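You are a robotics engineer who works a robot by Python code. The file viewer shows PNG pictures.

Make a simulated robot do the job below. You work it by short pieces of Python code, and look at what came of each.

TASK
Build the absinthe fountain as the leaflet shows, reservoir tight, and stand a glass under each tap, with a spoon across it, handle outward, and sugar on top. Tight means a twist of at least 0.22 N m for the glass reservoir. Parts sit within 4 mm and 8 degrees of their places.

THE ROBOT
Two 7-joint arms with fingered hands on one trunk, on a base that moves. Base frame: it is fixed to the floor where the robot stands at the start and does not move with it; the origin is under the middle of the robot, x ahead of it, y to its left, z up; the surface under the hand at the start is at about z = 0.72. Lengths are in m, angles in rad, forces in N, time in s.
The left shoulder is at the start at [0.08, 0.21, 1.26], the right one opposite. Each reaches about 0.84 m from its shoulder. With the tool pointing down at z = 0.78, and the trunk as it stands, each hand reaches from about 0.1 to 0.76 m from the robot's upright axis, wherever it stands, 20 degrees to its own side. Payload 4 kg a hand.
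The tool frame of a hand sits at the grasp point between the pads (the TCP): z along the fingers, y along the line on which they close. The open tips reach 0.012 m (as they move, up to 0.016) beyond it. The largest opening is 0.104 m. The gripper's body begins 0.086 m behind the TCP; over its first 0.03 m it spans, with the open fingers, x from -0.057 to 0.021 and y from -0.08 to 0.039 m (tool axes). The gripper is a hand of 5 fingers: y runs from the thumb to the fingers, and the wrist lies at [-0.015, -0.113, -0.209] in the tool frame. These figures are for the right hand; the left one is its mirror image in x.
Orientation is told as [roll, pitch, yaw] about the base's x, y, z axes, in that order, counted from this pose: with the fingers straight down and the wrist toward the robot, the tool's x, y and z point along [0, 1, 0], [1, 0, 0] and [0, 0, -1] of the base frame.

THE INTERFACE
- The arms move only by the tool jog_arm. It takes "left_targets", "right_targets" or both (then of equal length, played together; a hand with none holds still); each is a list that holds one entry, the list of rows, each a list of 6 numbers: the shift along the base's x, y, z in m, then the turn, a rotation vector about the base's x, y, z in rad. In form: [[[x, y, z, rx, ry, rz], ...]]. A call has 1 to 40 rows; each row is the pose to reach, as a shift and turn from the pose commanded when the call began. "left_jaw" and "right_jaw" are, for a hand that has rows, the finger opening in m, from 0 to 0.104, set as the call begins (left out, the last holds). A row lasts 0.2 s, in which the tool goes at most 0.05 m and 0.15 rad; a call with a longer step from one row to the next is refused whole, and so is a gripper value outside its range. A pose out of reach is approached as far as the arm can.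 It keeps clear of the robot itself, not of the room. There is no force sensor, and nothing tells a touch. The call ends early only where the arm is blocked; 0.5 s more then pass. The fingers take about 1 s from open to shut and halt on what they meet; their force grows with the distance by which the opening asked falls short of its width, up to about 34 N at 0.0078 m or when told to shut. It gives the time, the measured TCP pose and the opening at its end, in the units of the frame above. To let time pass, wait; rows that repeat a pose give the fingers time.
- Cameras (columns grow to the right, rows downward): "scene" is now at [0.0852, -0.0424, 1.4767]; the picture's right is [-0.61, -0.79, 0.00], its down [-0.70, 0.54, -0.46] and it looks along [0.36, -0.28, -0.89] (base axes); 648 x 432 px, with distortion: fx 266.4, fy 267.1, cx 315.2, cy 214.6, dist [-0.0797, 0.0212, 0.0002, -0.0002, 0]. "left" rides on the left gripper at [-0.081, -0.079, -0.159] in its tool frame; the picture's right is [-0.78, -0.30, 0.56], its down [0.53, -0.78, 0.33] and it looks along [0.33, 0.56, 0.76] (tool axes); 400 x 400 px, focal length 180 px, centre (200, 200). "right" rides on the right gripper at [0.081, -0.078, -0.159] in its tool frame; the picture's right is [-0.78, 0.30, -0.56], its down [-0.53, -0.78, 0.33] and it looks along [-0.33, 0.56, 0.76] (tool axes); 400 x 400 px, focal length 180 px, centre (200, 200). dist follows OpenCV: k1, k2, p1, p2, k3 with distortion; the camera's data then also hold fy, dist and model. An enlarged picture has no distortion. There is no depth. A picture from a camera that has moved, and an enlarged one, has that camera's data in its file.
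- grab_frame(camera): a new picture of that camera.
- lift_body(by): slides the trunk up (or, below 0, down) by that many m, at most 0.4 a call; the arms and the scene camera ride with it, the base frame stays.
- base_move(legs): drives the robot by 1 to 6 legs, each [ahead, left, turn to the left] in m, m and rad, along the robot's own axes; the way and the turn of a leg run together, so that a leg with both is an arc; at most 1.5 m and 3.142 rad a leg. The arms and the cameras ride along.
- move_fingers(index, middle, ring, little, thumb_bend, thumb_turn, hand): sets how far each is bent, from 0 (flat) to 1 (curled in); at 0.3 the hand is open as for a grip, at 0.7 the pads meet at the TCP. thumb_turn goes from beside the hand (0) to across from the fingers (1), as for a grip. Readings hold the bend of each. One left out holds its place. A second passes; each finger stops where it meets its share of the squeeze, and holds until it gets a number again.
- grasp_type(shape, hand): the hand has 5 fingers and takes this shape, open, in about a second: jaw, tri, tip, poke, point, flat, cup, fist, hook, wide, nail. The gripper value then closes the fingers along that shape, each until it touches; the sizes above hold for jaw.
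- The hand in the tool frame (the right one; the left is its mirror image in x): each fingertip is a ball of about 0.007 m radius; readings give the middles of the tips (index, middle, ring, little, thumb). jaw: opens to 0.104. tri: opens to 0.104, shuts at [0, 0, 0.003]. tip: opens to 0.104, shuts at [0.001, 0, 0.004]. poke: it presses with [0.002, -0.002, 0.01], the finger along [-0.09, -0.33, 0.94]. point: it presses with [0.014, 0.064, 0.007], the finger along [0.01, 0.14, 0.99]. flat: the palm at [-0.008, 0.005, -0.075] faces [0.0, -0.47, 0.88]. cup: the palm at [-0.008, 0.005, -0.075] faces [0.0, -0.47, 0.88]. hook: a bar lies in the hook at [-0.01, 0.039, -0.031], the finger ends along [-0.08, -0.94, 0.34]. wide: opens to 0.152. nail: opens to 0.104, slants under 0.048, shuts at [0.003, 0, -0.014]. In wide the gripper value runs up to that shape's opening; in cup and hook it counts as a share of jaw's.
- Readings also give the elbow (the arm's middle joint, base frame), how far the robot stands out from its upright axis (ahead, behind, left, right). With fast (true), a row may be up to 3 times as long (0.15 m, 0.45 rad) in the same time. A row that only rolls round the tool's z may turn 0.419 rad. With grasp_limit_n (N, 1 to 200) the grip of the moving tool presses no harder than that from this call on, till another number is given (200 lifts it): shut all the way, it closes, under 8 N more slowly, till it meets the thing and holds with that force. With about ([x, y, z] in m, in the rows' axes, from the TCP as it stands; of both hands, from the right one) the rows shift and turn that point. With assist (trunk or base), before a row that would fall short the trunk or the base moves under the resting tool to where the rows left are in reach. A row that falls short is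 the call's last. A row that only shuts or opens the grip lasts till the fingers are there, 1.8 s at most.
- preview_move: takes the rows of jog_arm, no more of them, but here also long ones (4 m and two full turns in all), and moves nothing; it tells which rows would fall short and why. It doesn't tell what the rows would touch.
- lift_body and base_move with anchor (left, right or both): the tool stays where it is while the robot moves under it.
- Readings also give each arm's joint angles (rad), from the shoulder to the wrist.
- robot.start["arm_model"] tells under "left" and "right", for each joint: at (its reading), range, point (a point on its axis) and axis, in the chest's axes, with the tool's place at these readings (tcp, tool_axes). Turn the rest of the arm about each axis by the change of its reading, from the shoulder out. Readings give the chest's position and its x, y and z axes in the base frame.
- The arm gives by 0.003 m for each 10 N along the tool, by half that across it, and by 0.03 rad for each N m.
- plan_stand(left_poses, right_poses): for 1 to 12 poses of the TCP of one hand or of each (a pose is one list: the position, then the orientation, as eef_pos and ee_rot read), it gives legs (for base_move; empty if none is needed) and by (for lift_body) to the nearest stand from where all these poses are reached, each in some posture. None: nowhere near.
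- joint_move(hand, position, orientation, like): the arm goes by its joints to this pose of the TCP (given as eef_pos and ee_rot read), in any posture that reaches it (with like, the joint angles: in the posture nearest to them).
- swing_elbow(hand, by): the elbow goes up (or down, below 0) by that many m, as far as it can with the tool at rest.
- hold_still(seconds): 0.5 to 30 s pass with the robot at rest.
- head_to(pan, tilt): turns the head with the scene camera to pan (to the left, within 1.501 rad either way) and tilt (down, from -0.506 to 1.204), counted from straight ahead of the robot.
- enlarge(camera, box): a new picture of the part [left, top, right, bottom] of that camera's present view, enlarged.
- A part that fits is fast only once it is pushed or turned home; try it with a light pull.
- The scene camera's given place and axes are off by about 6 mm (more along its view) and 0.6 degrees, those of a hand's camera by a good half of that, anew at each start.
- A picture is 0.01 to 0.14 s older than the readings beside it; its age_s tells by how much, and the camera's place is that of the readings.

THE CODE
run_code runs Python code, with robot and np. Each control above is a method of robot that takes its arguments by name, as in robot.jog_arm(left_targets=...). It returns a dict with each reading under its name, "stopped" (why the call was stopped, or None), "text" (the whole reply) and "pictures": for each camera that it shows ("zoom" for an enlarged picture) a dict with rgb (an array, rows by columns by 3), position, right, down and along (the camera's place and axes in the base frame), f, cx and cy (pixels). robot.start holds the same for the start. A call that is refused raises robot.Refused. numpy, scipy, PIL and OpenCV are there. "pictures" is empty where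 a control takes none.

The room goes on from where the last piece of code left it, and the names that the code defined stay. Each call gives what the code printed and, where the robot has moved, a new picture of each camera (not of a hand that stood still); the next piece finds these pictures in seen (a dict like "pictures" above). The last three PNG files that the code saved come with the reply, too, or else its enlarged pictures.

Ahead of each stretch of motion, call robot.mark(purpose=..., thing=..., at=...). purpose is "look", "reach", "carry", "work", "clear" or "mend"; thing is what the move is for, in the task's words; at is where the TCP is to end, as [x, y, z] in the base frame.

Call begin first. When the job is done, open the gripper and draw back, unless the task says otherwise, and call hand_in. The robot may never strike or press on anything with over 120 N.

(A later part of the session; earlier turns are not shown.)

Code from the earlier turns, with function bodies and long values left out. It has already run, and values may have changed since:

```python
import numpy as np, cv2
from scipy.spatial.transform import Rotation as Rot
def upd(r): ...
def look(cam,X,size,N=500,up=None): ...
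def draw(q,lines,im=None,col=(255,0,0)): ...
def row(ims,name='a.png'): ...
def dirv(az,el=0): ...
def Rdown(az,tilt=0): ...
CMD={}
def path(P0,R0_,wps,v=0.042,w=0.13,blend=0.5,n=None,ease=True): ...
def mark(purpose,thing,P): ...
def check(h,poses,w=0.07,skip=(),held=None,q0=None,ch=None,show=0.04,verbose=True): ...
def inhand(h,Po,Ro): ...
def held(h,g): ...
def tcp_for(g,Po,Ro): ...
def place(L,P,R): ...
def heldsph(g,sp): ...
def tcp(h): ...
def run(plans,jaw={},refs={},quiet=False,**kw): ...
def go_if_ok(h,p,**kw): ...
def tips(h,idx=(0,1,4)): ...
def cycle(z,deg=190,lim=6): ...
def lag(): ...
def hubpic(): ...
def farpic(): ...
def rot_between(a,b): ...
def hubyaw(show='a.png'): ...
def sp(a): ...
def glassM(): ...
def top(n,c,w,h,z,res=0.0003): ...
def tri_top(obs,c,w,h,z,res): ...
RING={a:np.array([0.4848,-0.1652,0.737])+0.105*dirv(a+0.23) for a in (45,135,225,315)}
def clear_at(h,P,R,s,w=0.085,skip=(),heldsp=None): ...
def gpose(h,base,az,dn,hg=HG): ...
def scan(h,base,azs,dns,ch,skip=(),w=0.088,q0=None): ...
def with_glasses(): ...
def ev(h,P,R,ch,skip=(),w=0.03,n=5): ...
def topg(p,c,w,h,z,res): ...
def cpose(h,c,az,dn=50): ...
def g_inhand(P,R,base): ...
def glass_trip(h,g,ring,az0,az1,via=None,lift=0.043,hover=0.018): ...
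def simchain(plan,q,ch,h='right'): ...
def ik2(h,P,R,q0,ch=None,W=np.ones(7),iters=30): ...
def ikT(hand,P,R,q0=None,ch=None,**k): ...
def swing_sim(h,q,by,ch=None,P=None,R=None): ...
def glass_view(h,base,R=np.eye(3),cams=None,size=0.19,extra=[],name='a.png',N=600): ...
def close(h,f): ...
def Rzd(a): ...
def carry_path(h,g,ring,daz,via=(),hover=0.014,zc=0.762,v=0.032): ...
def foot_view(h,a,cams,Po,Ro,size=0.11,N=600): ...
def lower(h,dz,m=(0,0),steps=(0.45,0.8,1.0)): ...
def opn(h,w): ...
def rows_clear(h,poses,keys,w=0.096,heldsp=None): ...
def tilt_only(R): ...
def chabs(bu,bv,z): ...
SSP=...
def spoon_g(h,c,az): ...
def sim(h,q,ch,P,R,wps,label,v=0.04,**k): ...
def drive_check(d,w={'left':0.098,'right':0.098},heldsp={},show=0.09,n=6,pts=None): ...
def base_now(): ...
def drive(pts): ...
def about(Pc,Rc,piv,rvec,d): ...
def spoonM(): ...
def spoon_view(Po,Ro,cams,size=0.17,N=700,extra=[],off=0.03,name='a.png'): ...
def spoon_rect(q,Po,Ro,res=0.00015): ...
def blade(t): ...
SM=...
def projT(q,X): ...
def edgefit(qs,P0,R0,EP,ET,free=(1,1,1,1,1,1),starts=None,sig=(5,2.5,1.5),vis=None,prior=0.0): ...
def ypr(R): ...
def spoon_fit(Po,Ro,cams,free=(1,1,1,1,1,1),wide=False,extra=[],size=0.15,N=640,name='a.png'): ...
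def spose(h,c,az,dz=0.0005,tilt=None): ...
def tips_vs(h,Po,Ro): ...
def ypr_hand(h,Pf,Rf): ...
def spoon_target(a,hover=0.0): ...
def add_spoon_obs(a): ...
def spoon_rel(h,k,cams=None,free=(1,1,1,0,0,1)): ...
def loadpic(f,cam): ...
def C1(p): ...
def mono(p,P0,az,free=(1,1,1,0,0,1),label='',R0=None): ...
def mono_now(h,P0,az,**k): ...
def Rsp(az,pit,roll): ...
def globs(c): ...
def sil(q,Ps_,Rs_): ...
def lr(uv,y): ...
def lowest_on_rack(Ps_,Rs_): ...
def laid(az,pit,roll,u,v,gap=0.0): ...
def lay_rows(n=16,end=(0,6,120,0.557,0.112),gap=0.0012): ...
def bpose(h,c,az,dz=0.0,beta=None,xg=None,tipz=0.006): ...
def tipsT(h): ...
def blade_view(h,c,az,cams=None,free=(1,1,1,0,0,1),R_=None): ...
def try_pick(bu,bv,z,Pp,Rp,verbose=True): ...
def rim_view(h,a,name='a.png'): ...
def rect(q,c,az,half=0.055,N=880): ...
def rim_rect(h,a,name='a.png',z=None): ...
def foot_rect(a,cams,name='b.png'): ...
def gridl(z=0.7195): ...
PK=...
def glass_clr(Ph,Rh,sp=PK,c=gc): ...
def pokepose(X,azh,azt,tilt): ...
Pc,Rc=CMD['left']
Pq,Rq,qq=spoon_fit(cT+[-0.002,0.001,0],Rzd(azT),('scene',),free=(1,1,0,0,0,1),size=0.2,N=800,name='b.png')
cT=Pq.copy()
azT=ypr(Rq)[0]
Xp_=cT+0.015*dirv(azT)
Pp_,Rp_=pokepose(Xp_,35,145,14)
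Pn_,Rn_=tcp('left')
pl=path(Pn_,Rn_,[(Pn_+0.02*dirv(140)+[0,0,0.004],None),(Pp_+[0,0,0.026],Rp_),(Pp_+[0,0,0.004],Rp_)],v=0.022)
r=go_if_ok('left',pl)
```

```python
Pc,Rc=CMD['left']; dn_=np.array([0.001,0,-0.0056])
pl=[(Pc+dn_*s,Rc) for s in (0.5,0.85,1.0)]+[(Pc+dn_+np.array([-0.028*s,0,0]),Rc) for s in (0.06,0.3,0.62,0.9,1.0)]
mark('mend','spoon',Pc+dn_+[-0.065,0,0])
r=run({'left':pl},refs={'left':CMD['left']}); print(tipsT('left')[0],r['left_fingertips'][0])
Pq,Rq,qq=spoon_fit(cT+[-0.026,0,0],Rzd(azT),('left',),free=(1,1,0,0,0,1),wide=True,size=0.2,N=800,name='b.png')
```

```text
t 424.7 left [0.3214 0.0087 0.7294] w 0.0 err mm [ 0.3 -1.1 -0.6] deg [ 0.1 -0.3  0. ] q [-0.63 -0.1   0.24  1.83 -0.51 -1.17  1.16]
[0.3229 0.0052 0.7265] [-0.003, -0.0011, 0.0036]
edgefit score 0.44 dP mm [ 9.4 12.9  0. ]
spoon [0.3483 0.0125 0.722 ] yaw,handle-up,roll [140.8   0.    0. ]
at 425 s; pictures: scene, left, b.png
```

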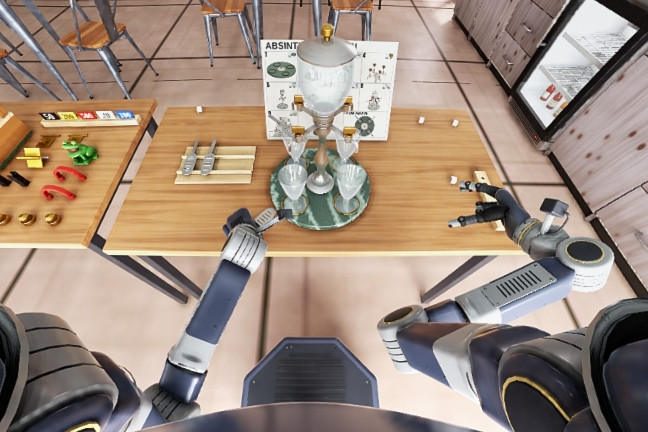

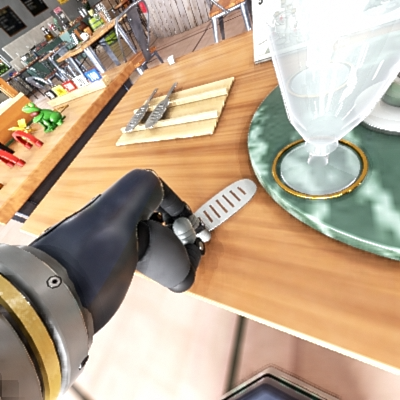

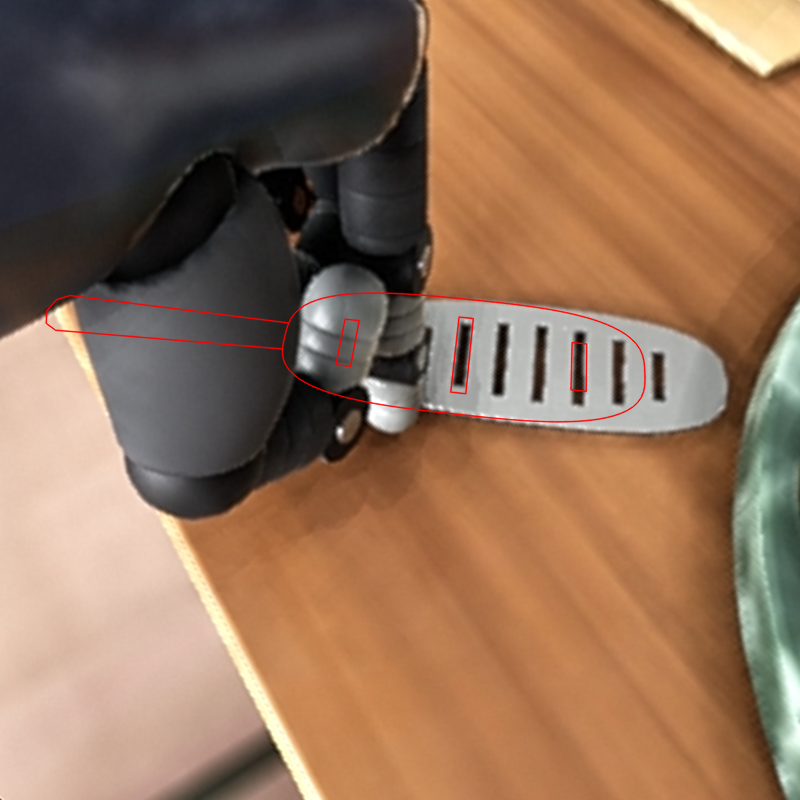

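```python
Pq,Rq,qq=spoon_fit(cT,Rzd(azT),('left',),free=(1,1,0,0,0,1),size=0.2,N=800,name='b.png')
cT=Pq.copy(); azT=ypr(Rq)[0]
Rv_=Rdown(azT-90); Pv_=cT+0.016*dirv(azT)+[0,0,0.030]
Pn_,Rn_=tcp('left')
pl=path(Pn_,Rn_,[(Pn_+[0.004,0,0.014],None),(Pv_,Rv_)],v=0.018,w=0.1)
check('left',pl,w=0.104,skip=('table',),show=0.03)
mark('mend','spoon',Pv_-[0,0,0.025])
r=go_if_ok('left',pl)
r=upd(robot.grasp_type(shape='nail',hand='left')); print(np.array(r['left_fingertips']),r['left_width'])
```

```text
edgefit score 0.84 dP mm [-1.2  0.1  0. ]
spoon [ 0.3637 -0.0003  0.722 ] yaw,handle-up,roll [140.1   0.    0. ]
left 7 rows; ik err 0.000 max dq 0.11 marg 0.40 | end q=[-0.62  0.29  0.25  1.58 -0.68 -1.6   1.13] ep=0.000 er=0.00 marg=0.40 elbow=[0.   0.03 0.86] wrist=[ 0.27 -0.07  0.96]
   near: ['spout135/hand 21mm r6 s28', 'G135/hand 26mm r6 s28', 'arm135/hand 28mm r6 s28']
t 426.4 left [0.352  0.0095 0.7526] w 0.0 err mm [ 0.6 -0.5  0.6] deg [-0.2 -0.1  0.1] q [-0.67  0.29  0.32  1.59 -0.69 -1.6   1.12]
[[-0.0007  0.0523  0.0035]
 [ 0.0092 -0.0032 -0.0463]
 [ 0.025  -0.0066 -0.0544]
 [ 0.0373 -0.0087 -0.0628]
 [ 0.0005 -0.0546  0.0032]] 0.0949
at 428 s; pictures: scene, left, b.png
```

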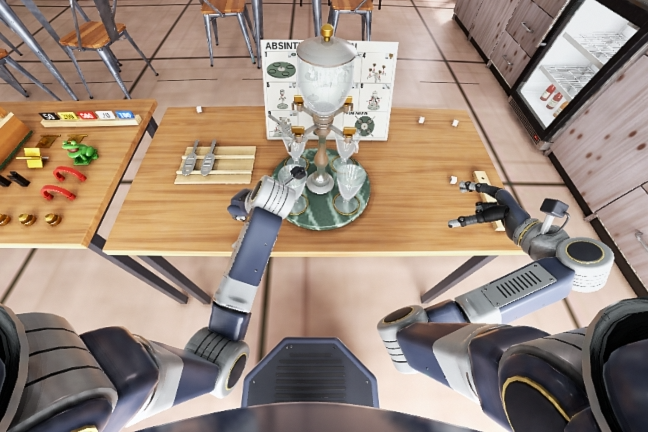

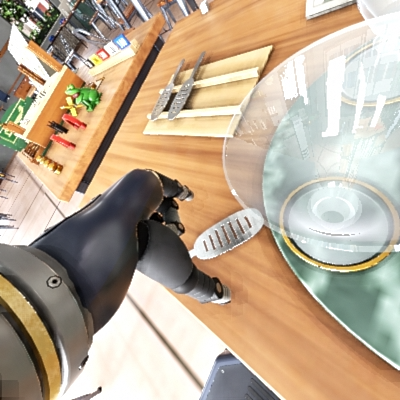

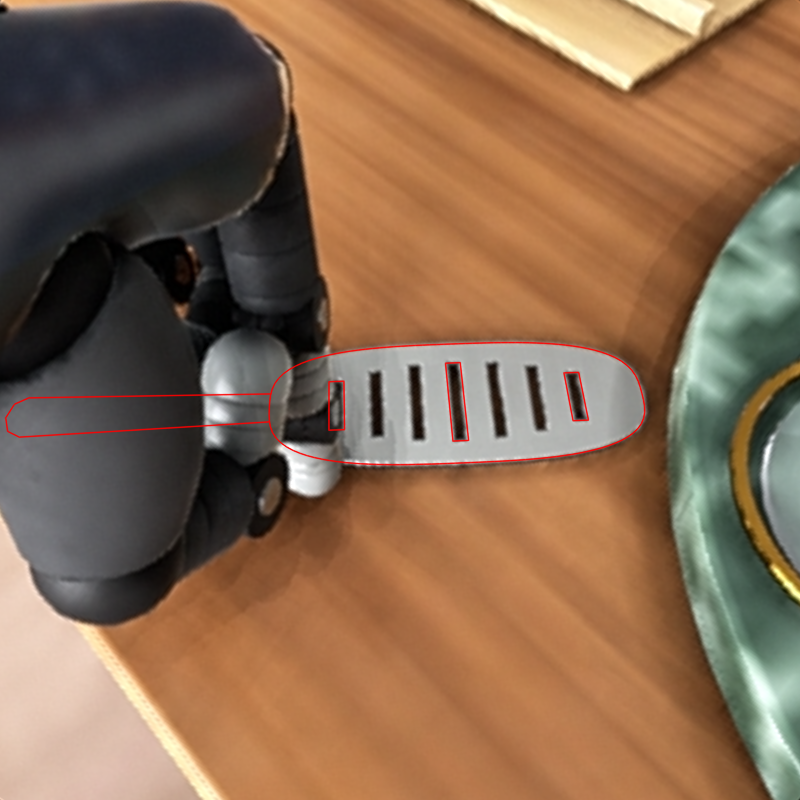

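```python
def nailpose(x,beta,h_tip,tipz):
    R_=Rot.from_rotvec(np.radians(beta)*dirv(azT+90)).as_matrix()@Rdown(azT-90)
    Tp=np.r_[(cT+x*dirv(azT))[:2],0.7195+h_tip]; return Tp-R_@np.array([0,0,tipz]),R_
for be in (8,12,15):
    Pp_,Rp_=nailpose(0.018,be,0.007,-0.004); print(be,Pp_.round(4))
    check('left',path(*tcp('left'),[(Pp_,Rp_)],v=0.01),w=0.046,skip=('table',),show=0.04)
    cam=Pp_+Rp_@np.array([-0.081,-0.079,-0.159]); print(' lens to rim',np.hypot(np.hypot(*(cam[:2]-RING[135][:2]))-0.039,cam[2]-0.862).round(4))
row([draw(look('scene',np.array([0.37,-0.08,0.9]),0.2,700),[])],'a.png')
```

```text
8 [0.3503 0.0108 0.7225]
left 5 rows; ik err 0.000 max dq 0.05 marg 0.43 | end q=[-0.68  0.16  0.33  1.61 -0.62 -1.41  1.25] ep=0.000 er=0.00 marg=0.60 elbow=[-0.03  0.05  0.85] wrist=[ 0.24 -0.05  0.93]
   near: ['G135/hand 16mm r4 s28', 'spout135/hand 23mm r0 s28', 'arm135/hand 29mm r0 s28']
 lens to rim 0.04
12 [0.3505 0.0107 0.7226]
left 5 rows; ik err 0.000 max dq 0.07 marg 0.43 | end q=[-0.68  0.11  0.34  1.65 -0.58 -1.35  1.3 ] ep=0.000 er=0.00 marg=0.66 elbow=[-0.04  0.06  0.85] wrist=[ 0.23 -0.04  0.92]
   near: ['spout135/hand 23mm r0 s28', 'G135/hand 24mm r2 s28', 'arm135/hand 30mm r0 s28']
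 lens to rim 0.0495
15 [0.3506 0.0105 0.7226]
left 5 rows; ik err 0.000 max dq 0.09 marg 0.44 | end q=[-0.68  0.08  0.34  1.67 -0.56 -1.3   1.33] ep=0.000 er=0.00 marg=0.71 elbow=[-0.05  0.06  0.85] wrist=[ 0.23 -0.03  0.92]
   near: ['spout135/hand 23mm r0 s28', 'G135/hand 27mm r1 s28', 'arm135/hand 30mm r0 s28']
 lens to rim 0.0569
at 432 s; pictures: a.png
```

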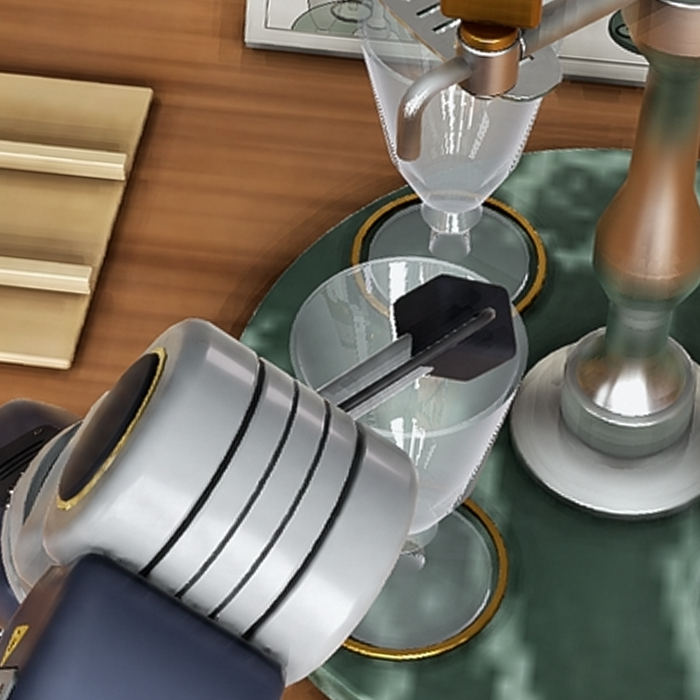

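```python
Pp_,Rp_=nailpose(0.017,10,0.019,-0.004)
Pn_,Rn_=tcp('left')
pl=path(Pn_,Rn_,[(Pp_,Rp_)],v=0.008,w=0.06)
r=run({'left':pl},jaw={'left':0.046}); print(np.array(r['left_fingertips'])[[0,4]],tipsT('left')[[0,4]].round(4))
Pq,Rq=blade_view('left',cT,azT,free=(1,1,0,0,0,1))
row([draw(look(cm,cT+0.017*dirv(azT)+[0,0,0.012],0.11,650),[]) for cm in ('scene','left','right')],'a.png')
```

```text
t 436.9 left [0.3511 0.0111 0.7355] w 0.046 err mm [-0.1  0.9  0.9] deg [ 0.3  0.2 -0.2] q [-0.67  0.15  0.33  1.66 -0.6  -1.42  1.24]
[[-0.001   0.029  -0.0137]
 [-0.001  -0.0302 -0.014 ]] [[ 0.3687  0.0341  0.7492]
 [ 0.3306 -0.0112  0.7494]]
edgefit score 0.80 dP mm [-0.1  1.   0. ]
spoon [0.3636 0.0006 0.722 ] yaw,handle-up,roll [140.1   0.    0. ]
tips in spoon axes mm [[17.5, -29.0, 27.2], [17.8, 30.2, 27.4]] mid [17.6  0.6 27.3]
at 437 s; pictures: scene, left, b.png, a.png
```

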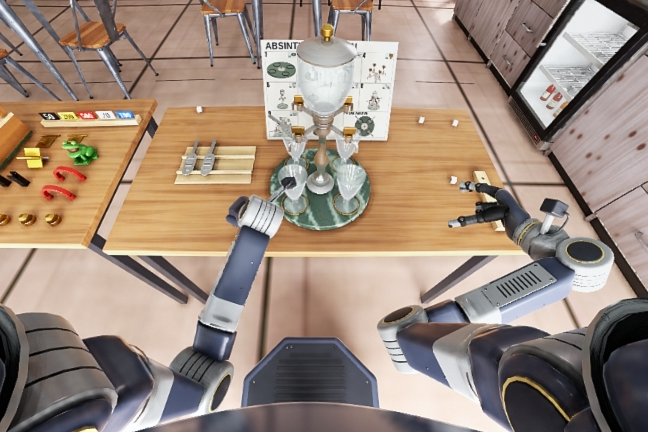

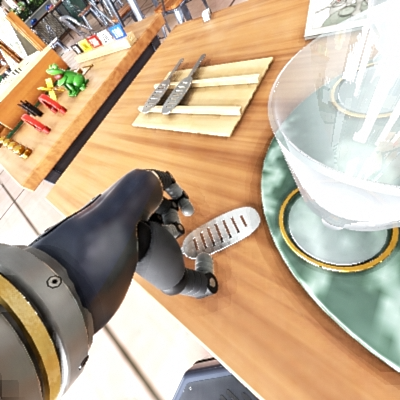

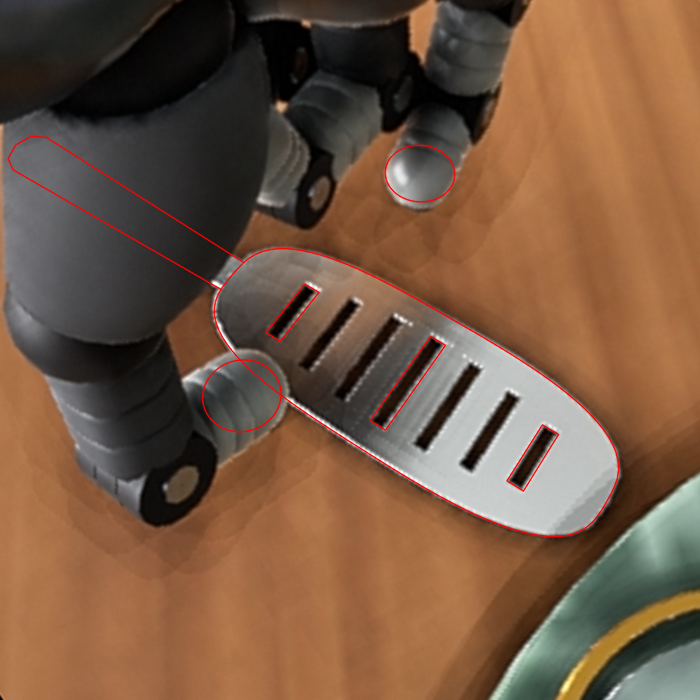

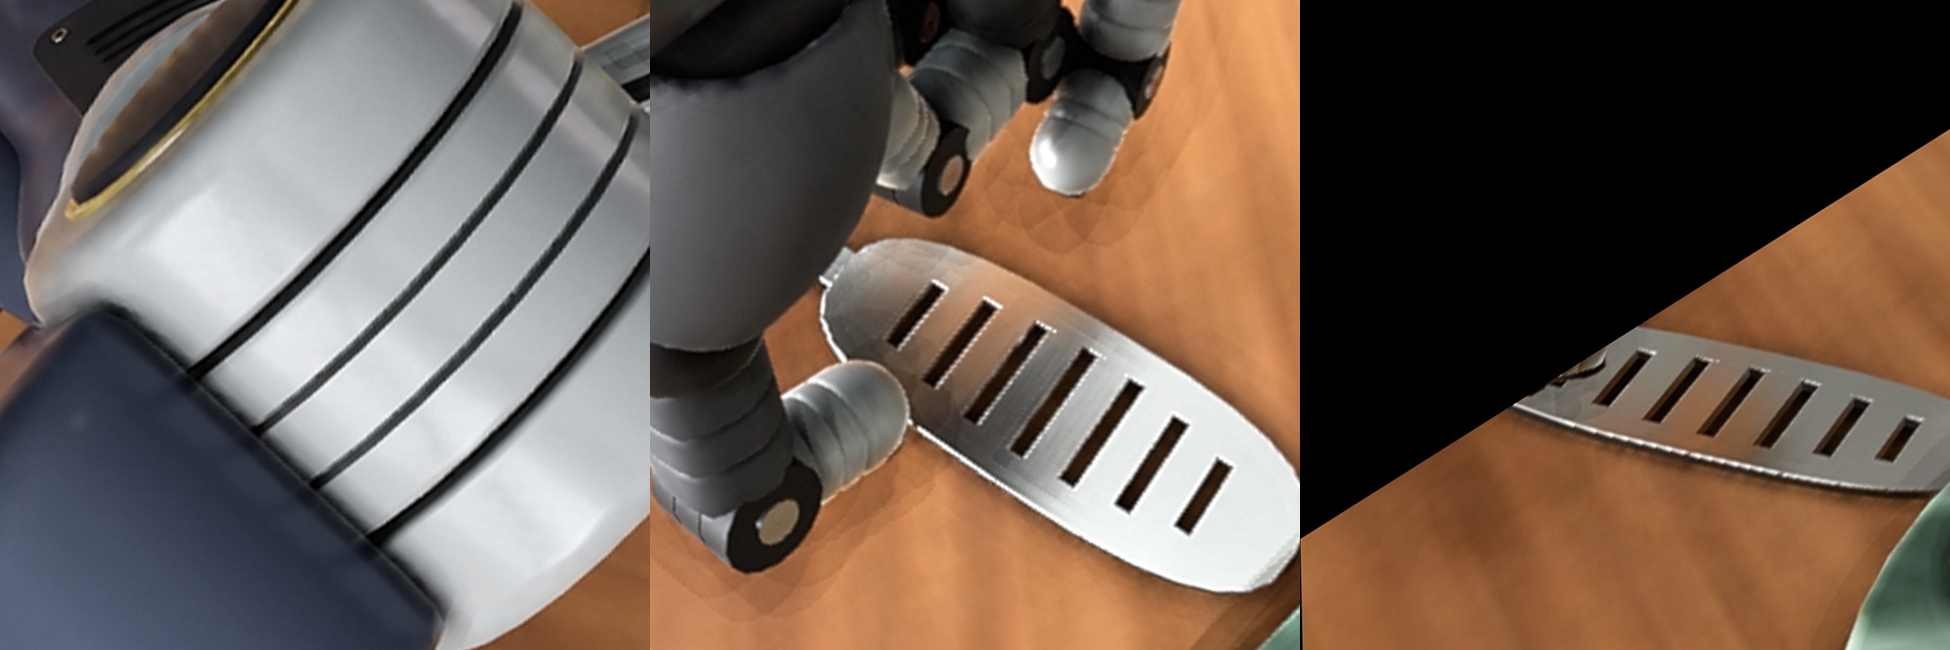

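```python
Pc,Rc=CMD['left']
check('left',[(Pc+[0,0,-0.024],Rc)],w=0.046,skip=('table',),show=0.04)
m_=-0.001*dirv(azT)
r=lower('left',0.0195,m_[:2],steps=(0.2,0.5,0.78,0.94,1.0)); print(np.array(r['left_fingertips'])[[0,4]],tipsT('left')[[0,4]].round(4))
Pq,Rq=blade_view('left',cT,azT,free=(1,1,0,0,0,1))
row([draw(look(cm,cT+0.017*dirv(azT)+[0,0,0.006],0.1,800),[]) for cm in ('left','right')],'a.png')
```

```text
left 1 rows; ik err 0.000 max dq 0.07 marg 0.66 | end q=[-0.68  0.13  0.33  1.59 -0.6  -1.35  1.3 ] ep=0.000 er=0.00 marg=0.66 elbow=[-0.04  0.05  0.85] wrist=[ 0.24 -0.04  0.91]
   near: ['G135/hand 12mm r0 s28']
t 438.1 left [0.352  0.0099 0.7153] w 0.0447 err mm [0.1 0.4 0.2] deg [ 0.3  0.3 -0.2] q [-0.67  0.14  0.33  1.61 -0.6  -1.37  1.28]
[[-0.0015  0.0305 -0.0143]
 [-0.0001 -0.0308 -0.014 ]] [[ 0.371   0.0338  0.7296]
 [ 0.3305 -0.0122  0.7291]]
edgefit score 0.82 dP mm [-0.1  0.9  0. ]
spoon [0.3635 0.0005 0.722 ] yaw,handle-up,roll [140.2   0.    0. ]
tips in spoon axes mm [[15.6, -30.3, 7.6], [17.2, 30.9, 7.1]] mid [16.4  0.3  7.3]
at 438 s; pictures: scene, left, b.png, a.png
```

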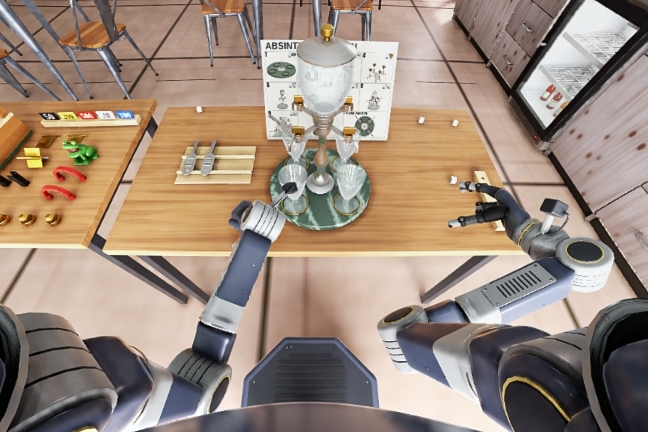

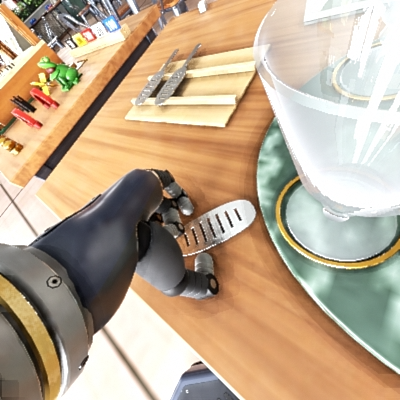

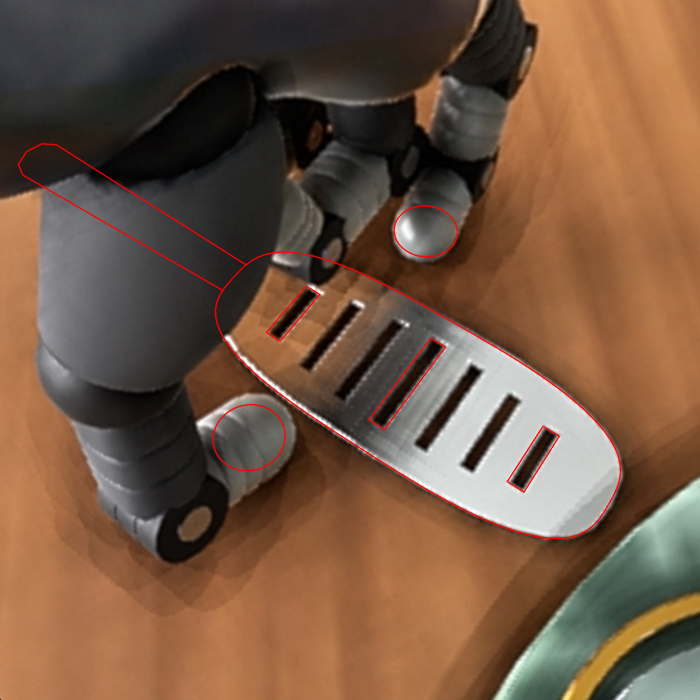

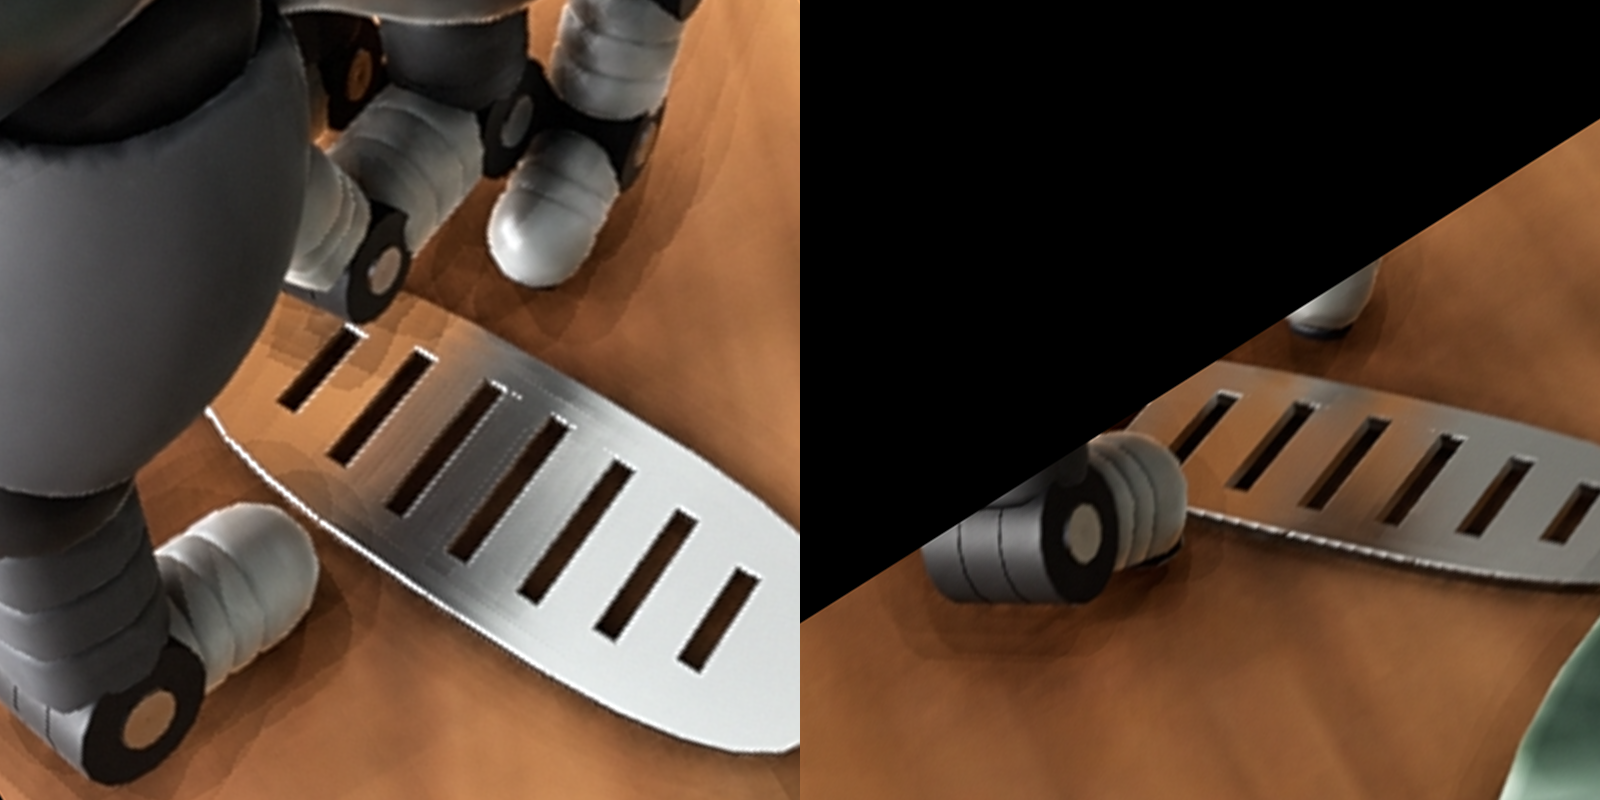

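```python
r=lower('left',0.0032,(0,0),steps=(0.6,1.0)); print(tipsT('left')[[0,4]].round(4))
r=close('left',5)
Pq,Rq=blade_view('left',cT,azT,free=(1,1,1,1,1,1))
row([draw(look(cm,cT+0.017*dirv(azT)+[0,0,0.006],0.1,800),[]) for cm in ('left','right')],'a.png')
```

```text
t 438.6 left [0.3516 0.0105 0.7149] w 0.0447 err mm [-0.3  1.   3.1] deg [ 0.3  0.2 -0.3] q [-0.67  0.13  0.33  1.61 -0.6  -1.36  1.29]
[[ 0.3705  0.0344  0.7294]
 [ 0.33   -0.0116  0.7287]]
t 439.7 left [0.3512 0.0106 0.7133] w 0.0302 err mm [-0.7  1.1  1.4] deg [ 0.2  0.3 -0.2] q [-0.67  0.13  0.33  1.61 -0.6  -1.36  1.29]
[[-0.0018  0.0204 -0.0135]
 [ 0.0086 -0.003  -0.0491]
 [-0.001  -0.0246 -0.0145]]
edgefit score 0.76 dP mm [-1.4 -1.3  1.2]
spoon [ 0.3623 -0.0017  0.7232] yaw,handle-up,roll [139.6   0.2  -0.6]
tips in spoon axes mm [[17.0, -22.7, 3.4], [17.7, 22.3, 4.7]] mid [17.3 -0.2  4. ]
at 440 s; pictures: scene, left, b.png, a.png
```

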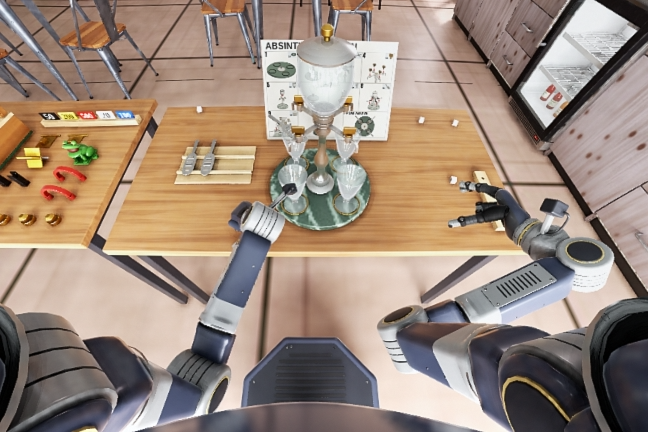

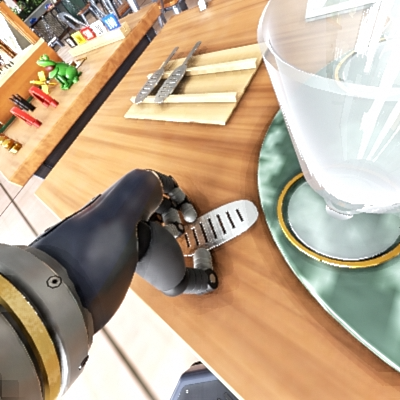

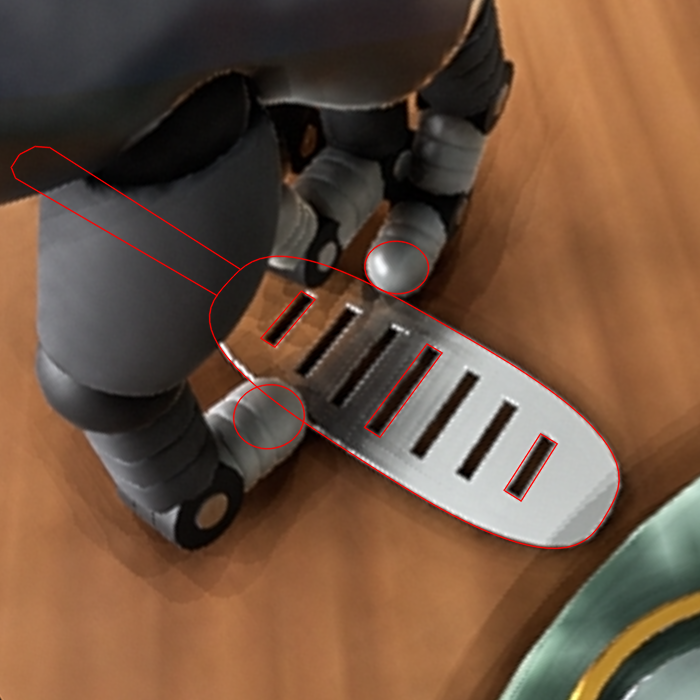

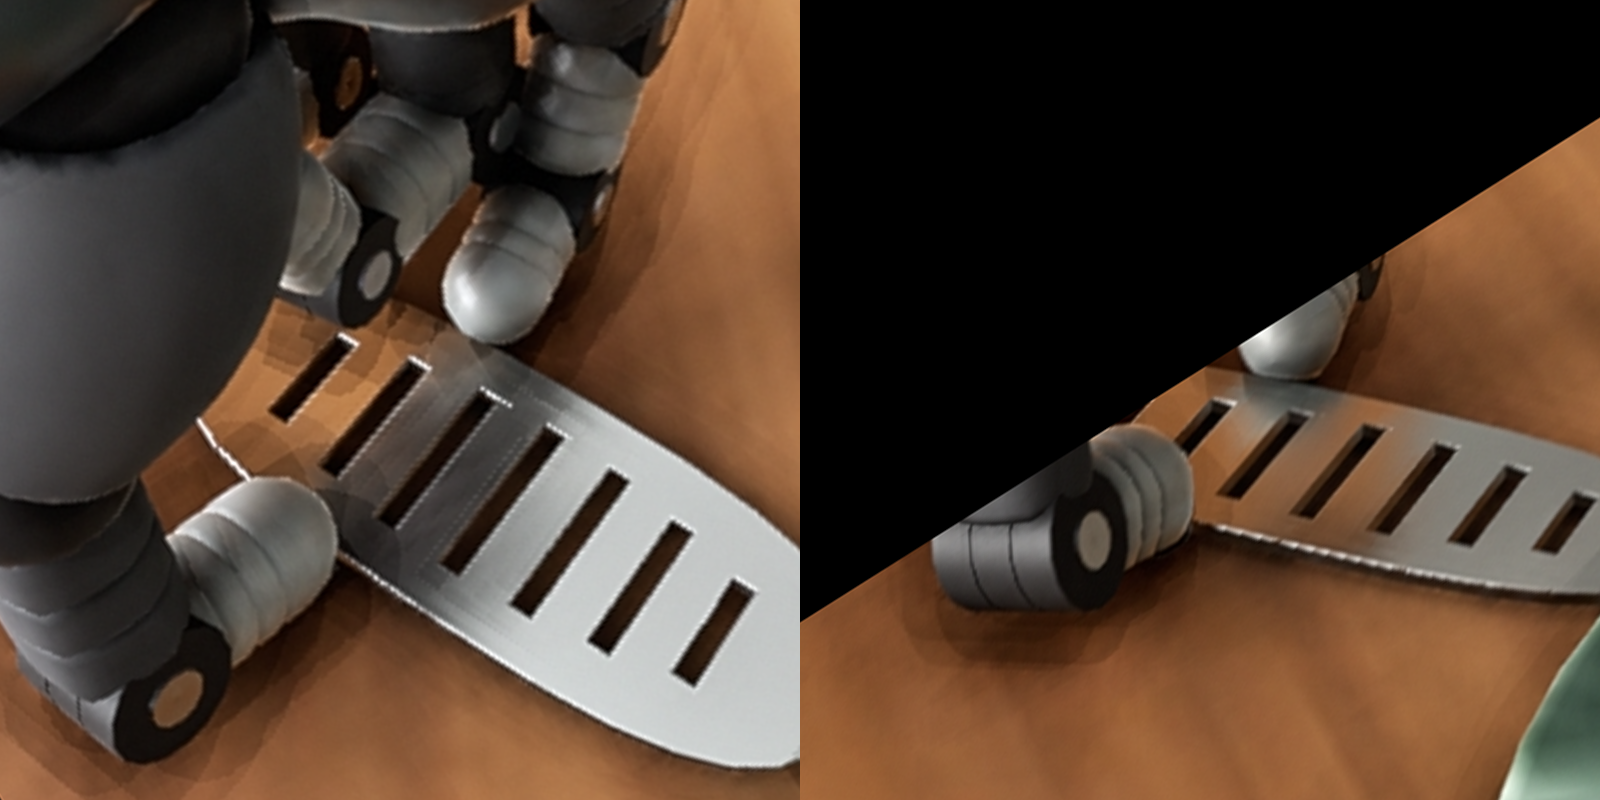

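```python
gS=inhand('left',Pq,Rq)
Pc,Rc=CMD['left']
r=run({'left':[(Pc+[0,0,0.003],Rc),(Pc+[0,0,0.008],Rc),(Pc+[-0.002,0.001,0.014],Rc)]},refs={'left':CMD['left']})
Pq,Rq=held('left',gS)
Pq,Rq=blade_view('left',Pq,0,R_=Rq,free=(1,1,1,1,1,1))
row([draw(look(cm,cT+0.017*dirv(azT)+[0,0,0.012],0.1,800),[]) for cm in ('left','right')],'a.png')
```

```text
t 440.8 left [0.3502 0.0115 0.7263] w 0.0288 err mm [0.3 1.  0.5] deg [ 0.3  0.2 -0.2] q [-0.67  0.14  0.32  1.65 -0.6  -1.4   1.26]
edgefit score 0.77 dP mm [1.2 0.5 0.1]
spoon [ 0.3624 -0.0003  0.7364] yaw,handle-up,roll [139.9  -1.3  -0.5]
tips in spoon axes mm [[17.4, -22.0, 4.4], [16.7, 23.4, 4.9]] mid [17.   0.7  4.6]
at 441 s; pictures: scene, left, b.png, a.png
```

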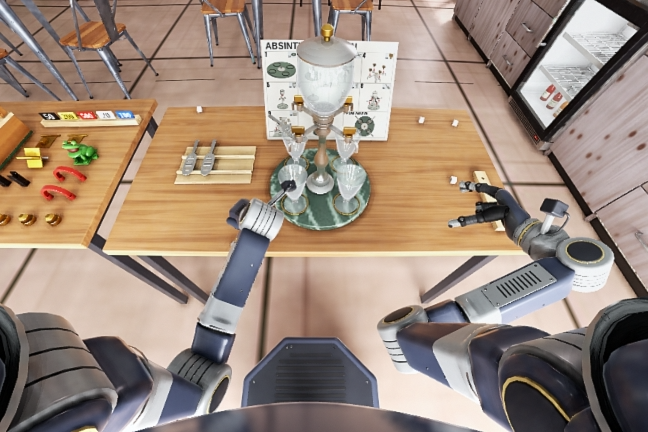

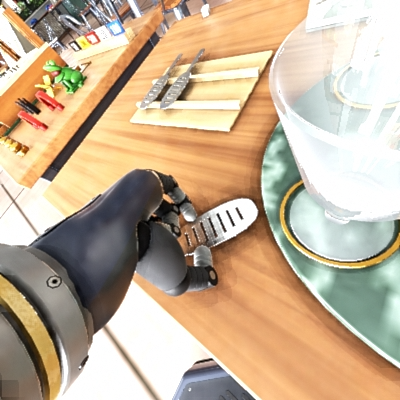

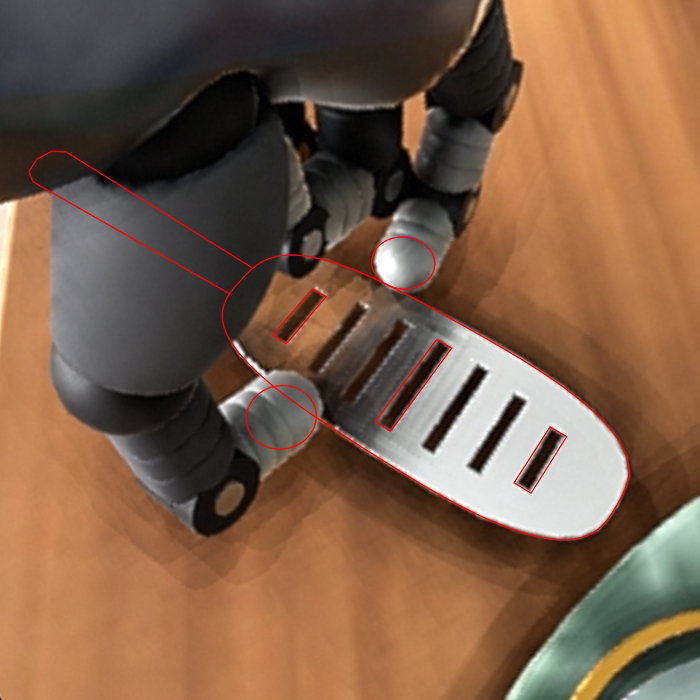

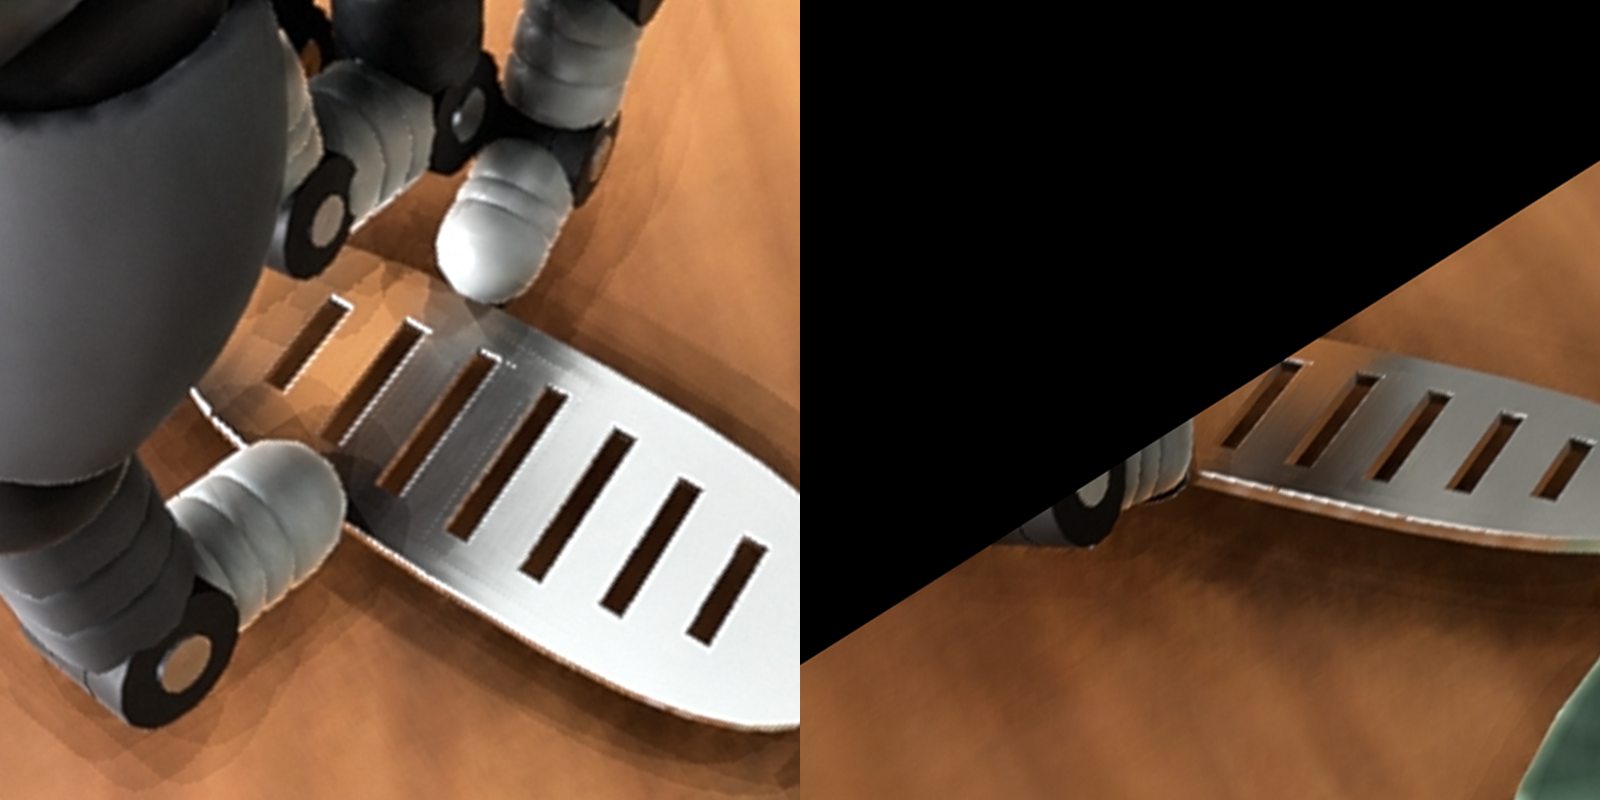

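```python
gS=inhand('left',Pq,Rq); hs=heldsph(gS,SSP)
def sp_pose(a,rad,tan,hov,pit=0.0):
    c=spoon_target(a)[0]+rad*dirv(a)+tan*dirv(a+90)+[0,0,hov]
    return c,Rzd(a+0.23)@Rot.from_rotvec([0,np.radians(pit),0]).as_matrix()   # pit>0: blade tip up
PL_,RL_=tcp('left')
Ph_,Rh_=tcp_for(gS,*sp_pose(135,0.014,0.001,0.020,6))
P1_,R1_=tcp_for(gS,*sp_pose(135,0.112,-0.018,-0.085,4))
P2_,R2_=tcp_for(gS,*sp_pose(135,0.105,-0.004,0.026,6))
pl=path(PL_,RL_,[(P1_,R1_),(P2_,R2_),(Ph_,Rh_)],v=0.022,w=0.08)
check('left',pl,w=0.03,held=hs,skip=('table',),show=0.03)
for p_ in pl: print(np.round(Rzd(135).T@(p_[0]+p_[1]@gS[0]-spoon_target(135)[0])*1e3).astype(int),end=' ')
Pe_,Re_=tcp_for(gS,*sp_pose(135,0.0,0.001,0.005,6)); print()
check('left',[(Pe_,Re_)],w=0.03,skip=('table','G135'),show=0.03)
print('spout tip, bend in tool frame',np.round(Re_.T@(np.array([0.4103,-0.0913,0.942])-Pe_),4),np.round(Re_.T@(np.array([0.4103,-0.0913,0.962])-Pe_),4))
```

```text
left 14 rows; ik err 0.000 max dq 0.08 marg 0.25 | end q=[-0.7   0.52  0.26  1.7  -0.66 -1.7   1.07] ep=0.000 er=0.00 marg=0.31 elbow=[ 0.05 -0.02  0.88] wrist=[ 0.26 -0.1   1.07]
   near: ['G135/hand -2mm r13 s16', 'marble/held 6mm r0 s10', 'G135/held 14mm r13 s6', 'arm135/hand 22mm r13 s20', 'spout135/hand 26mm r13 s20']
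[ 100  -29 -124] [ 104  -25 -110] [109 -20 -90] [111 -16 -69] [110 -13 -49] [108 -11 -28] [107  -8  -7] [104  -6  12] [94 -4 23] [75 -2 24] [55 -1 23] [34  0 21] [19  1 20] [14  1 20] 
left 1 rows; ik err 0.000 max dq 0.39 marg 0.36 | end q=[-0.71  0.53  0.26  1.63 -0.66 -1.65  1.11] ep=0.000 er=0.00 marg=0.36 elbow=[ 0.05 -0.02  0.88] wrist=[ 0.27 -0.11  1.06]
   near: ['arm135/hand 13mm r0 s20', 'spout135/hand 13mm r0 s20', 'res/hand 28mm r0 s28']
spout tip, bend in tool frame [-0.0362 -0.0006 -0.0771] [-0.0412 -0.0008 -0.0965]
at 441 s; pictures: none, as the robot has not moved
```

```python
mark('mend','spoon',Pe_)
r=run({'left':pl})
Pq,Rq=rim_view('left',135,'c.png'); rim_rect('left',135)
```

```text
t 444.8 left [ 0.3886 -0.0695  0.8738] w 0.0288 err mm [-0.4  0.6  0.5] deg [-0.2 -0.2  0.3] q [-0.69  0.52  0.24  1.71 -0.65 -1.71  1.08]
edgefit score 0.66 dP mm [ 0.9  0.6 -1.7]
spoon [ 0.4002 -0.0809  0.8835] yaw,handle-up,roll [134.1  -7.7  -0.1]
tips in spoon axes mm [[16.8, -20.8, 7.0], [15.9, 24.8, 7.0]] mid [16.4  2.   7. ]
spoon - target mm [-10.1  10.5  18.8] radial/tang [14.5 -0.3 18.8]
at 445 s; pictures: scene, left, b.png, c.png, a.png
```

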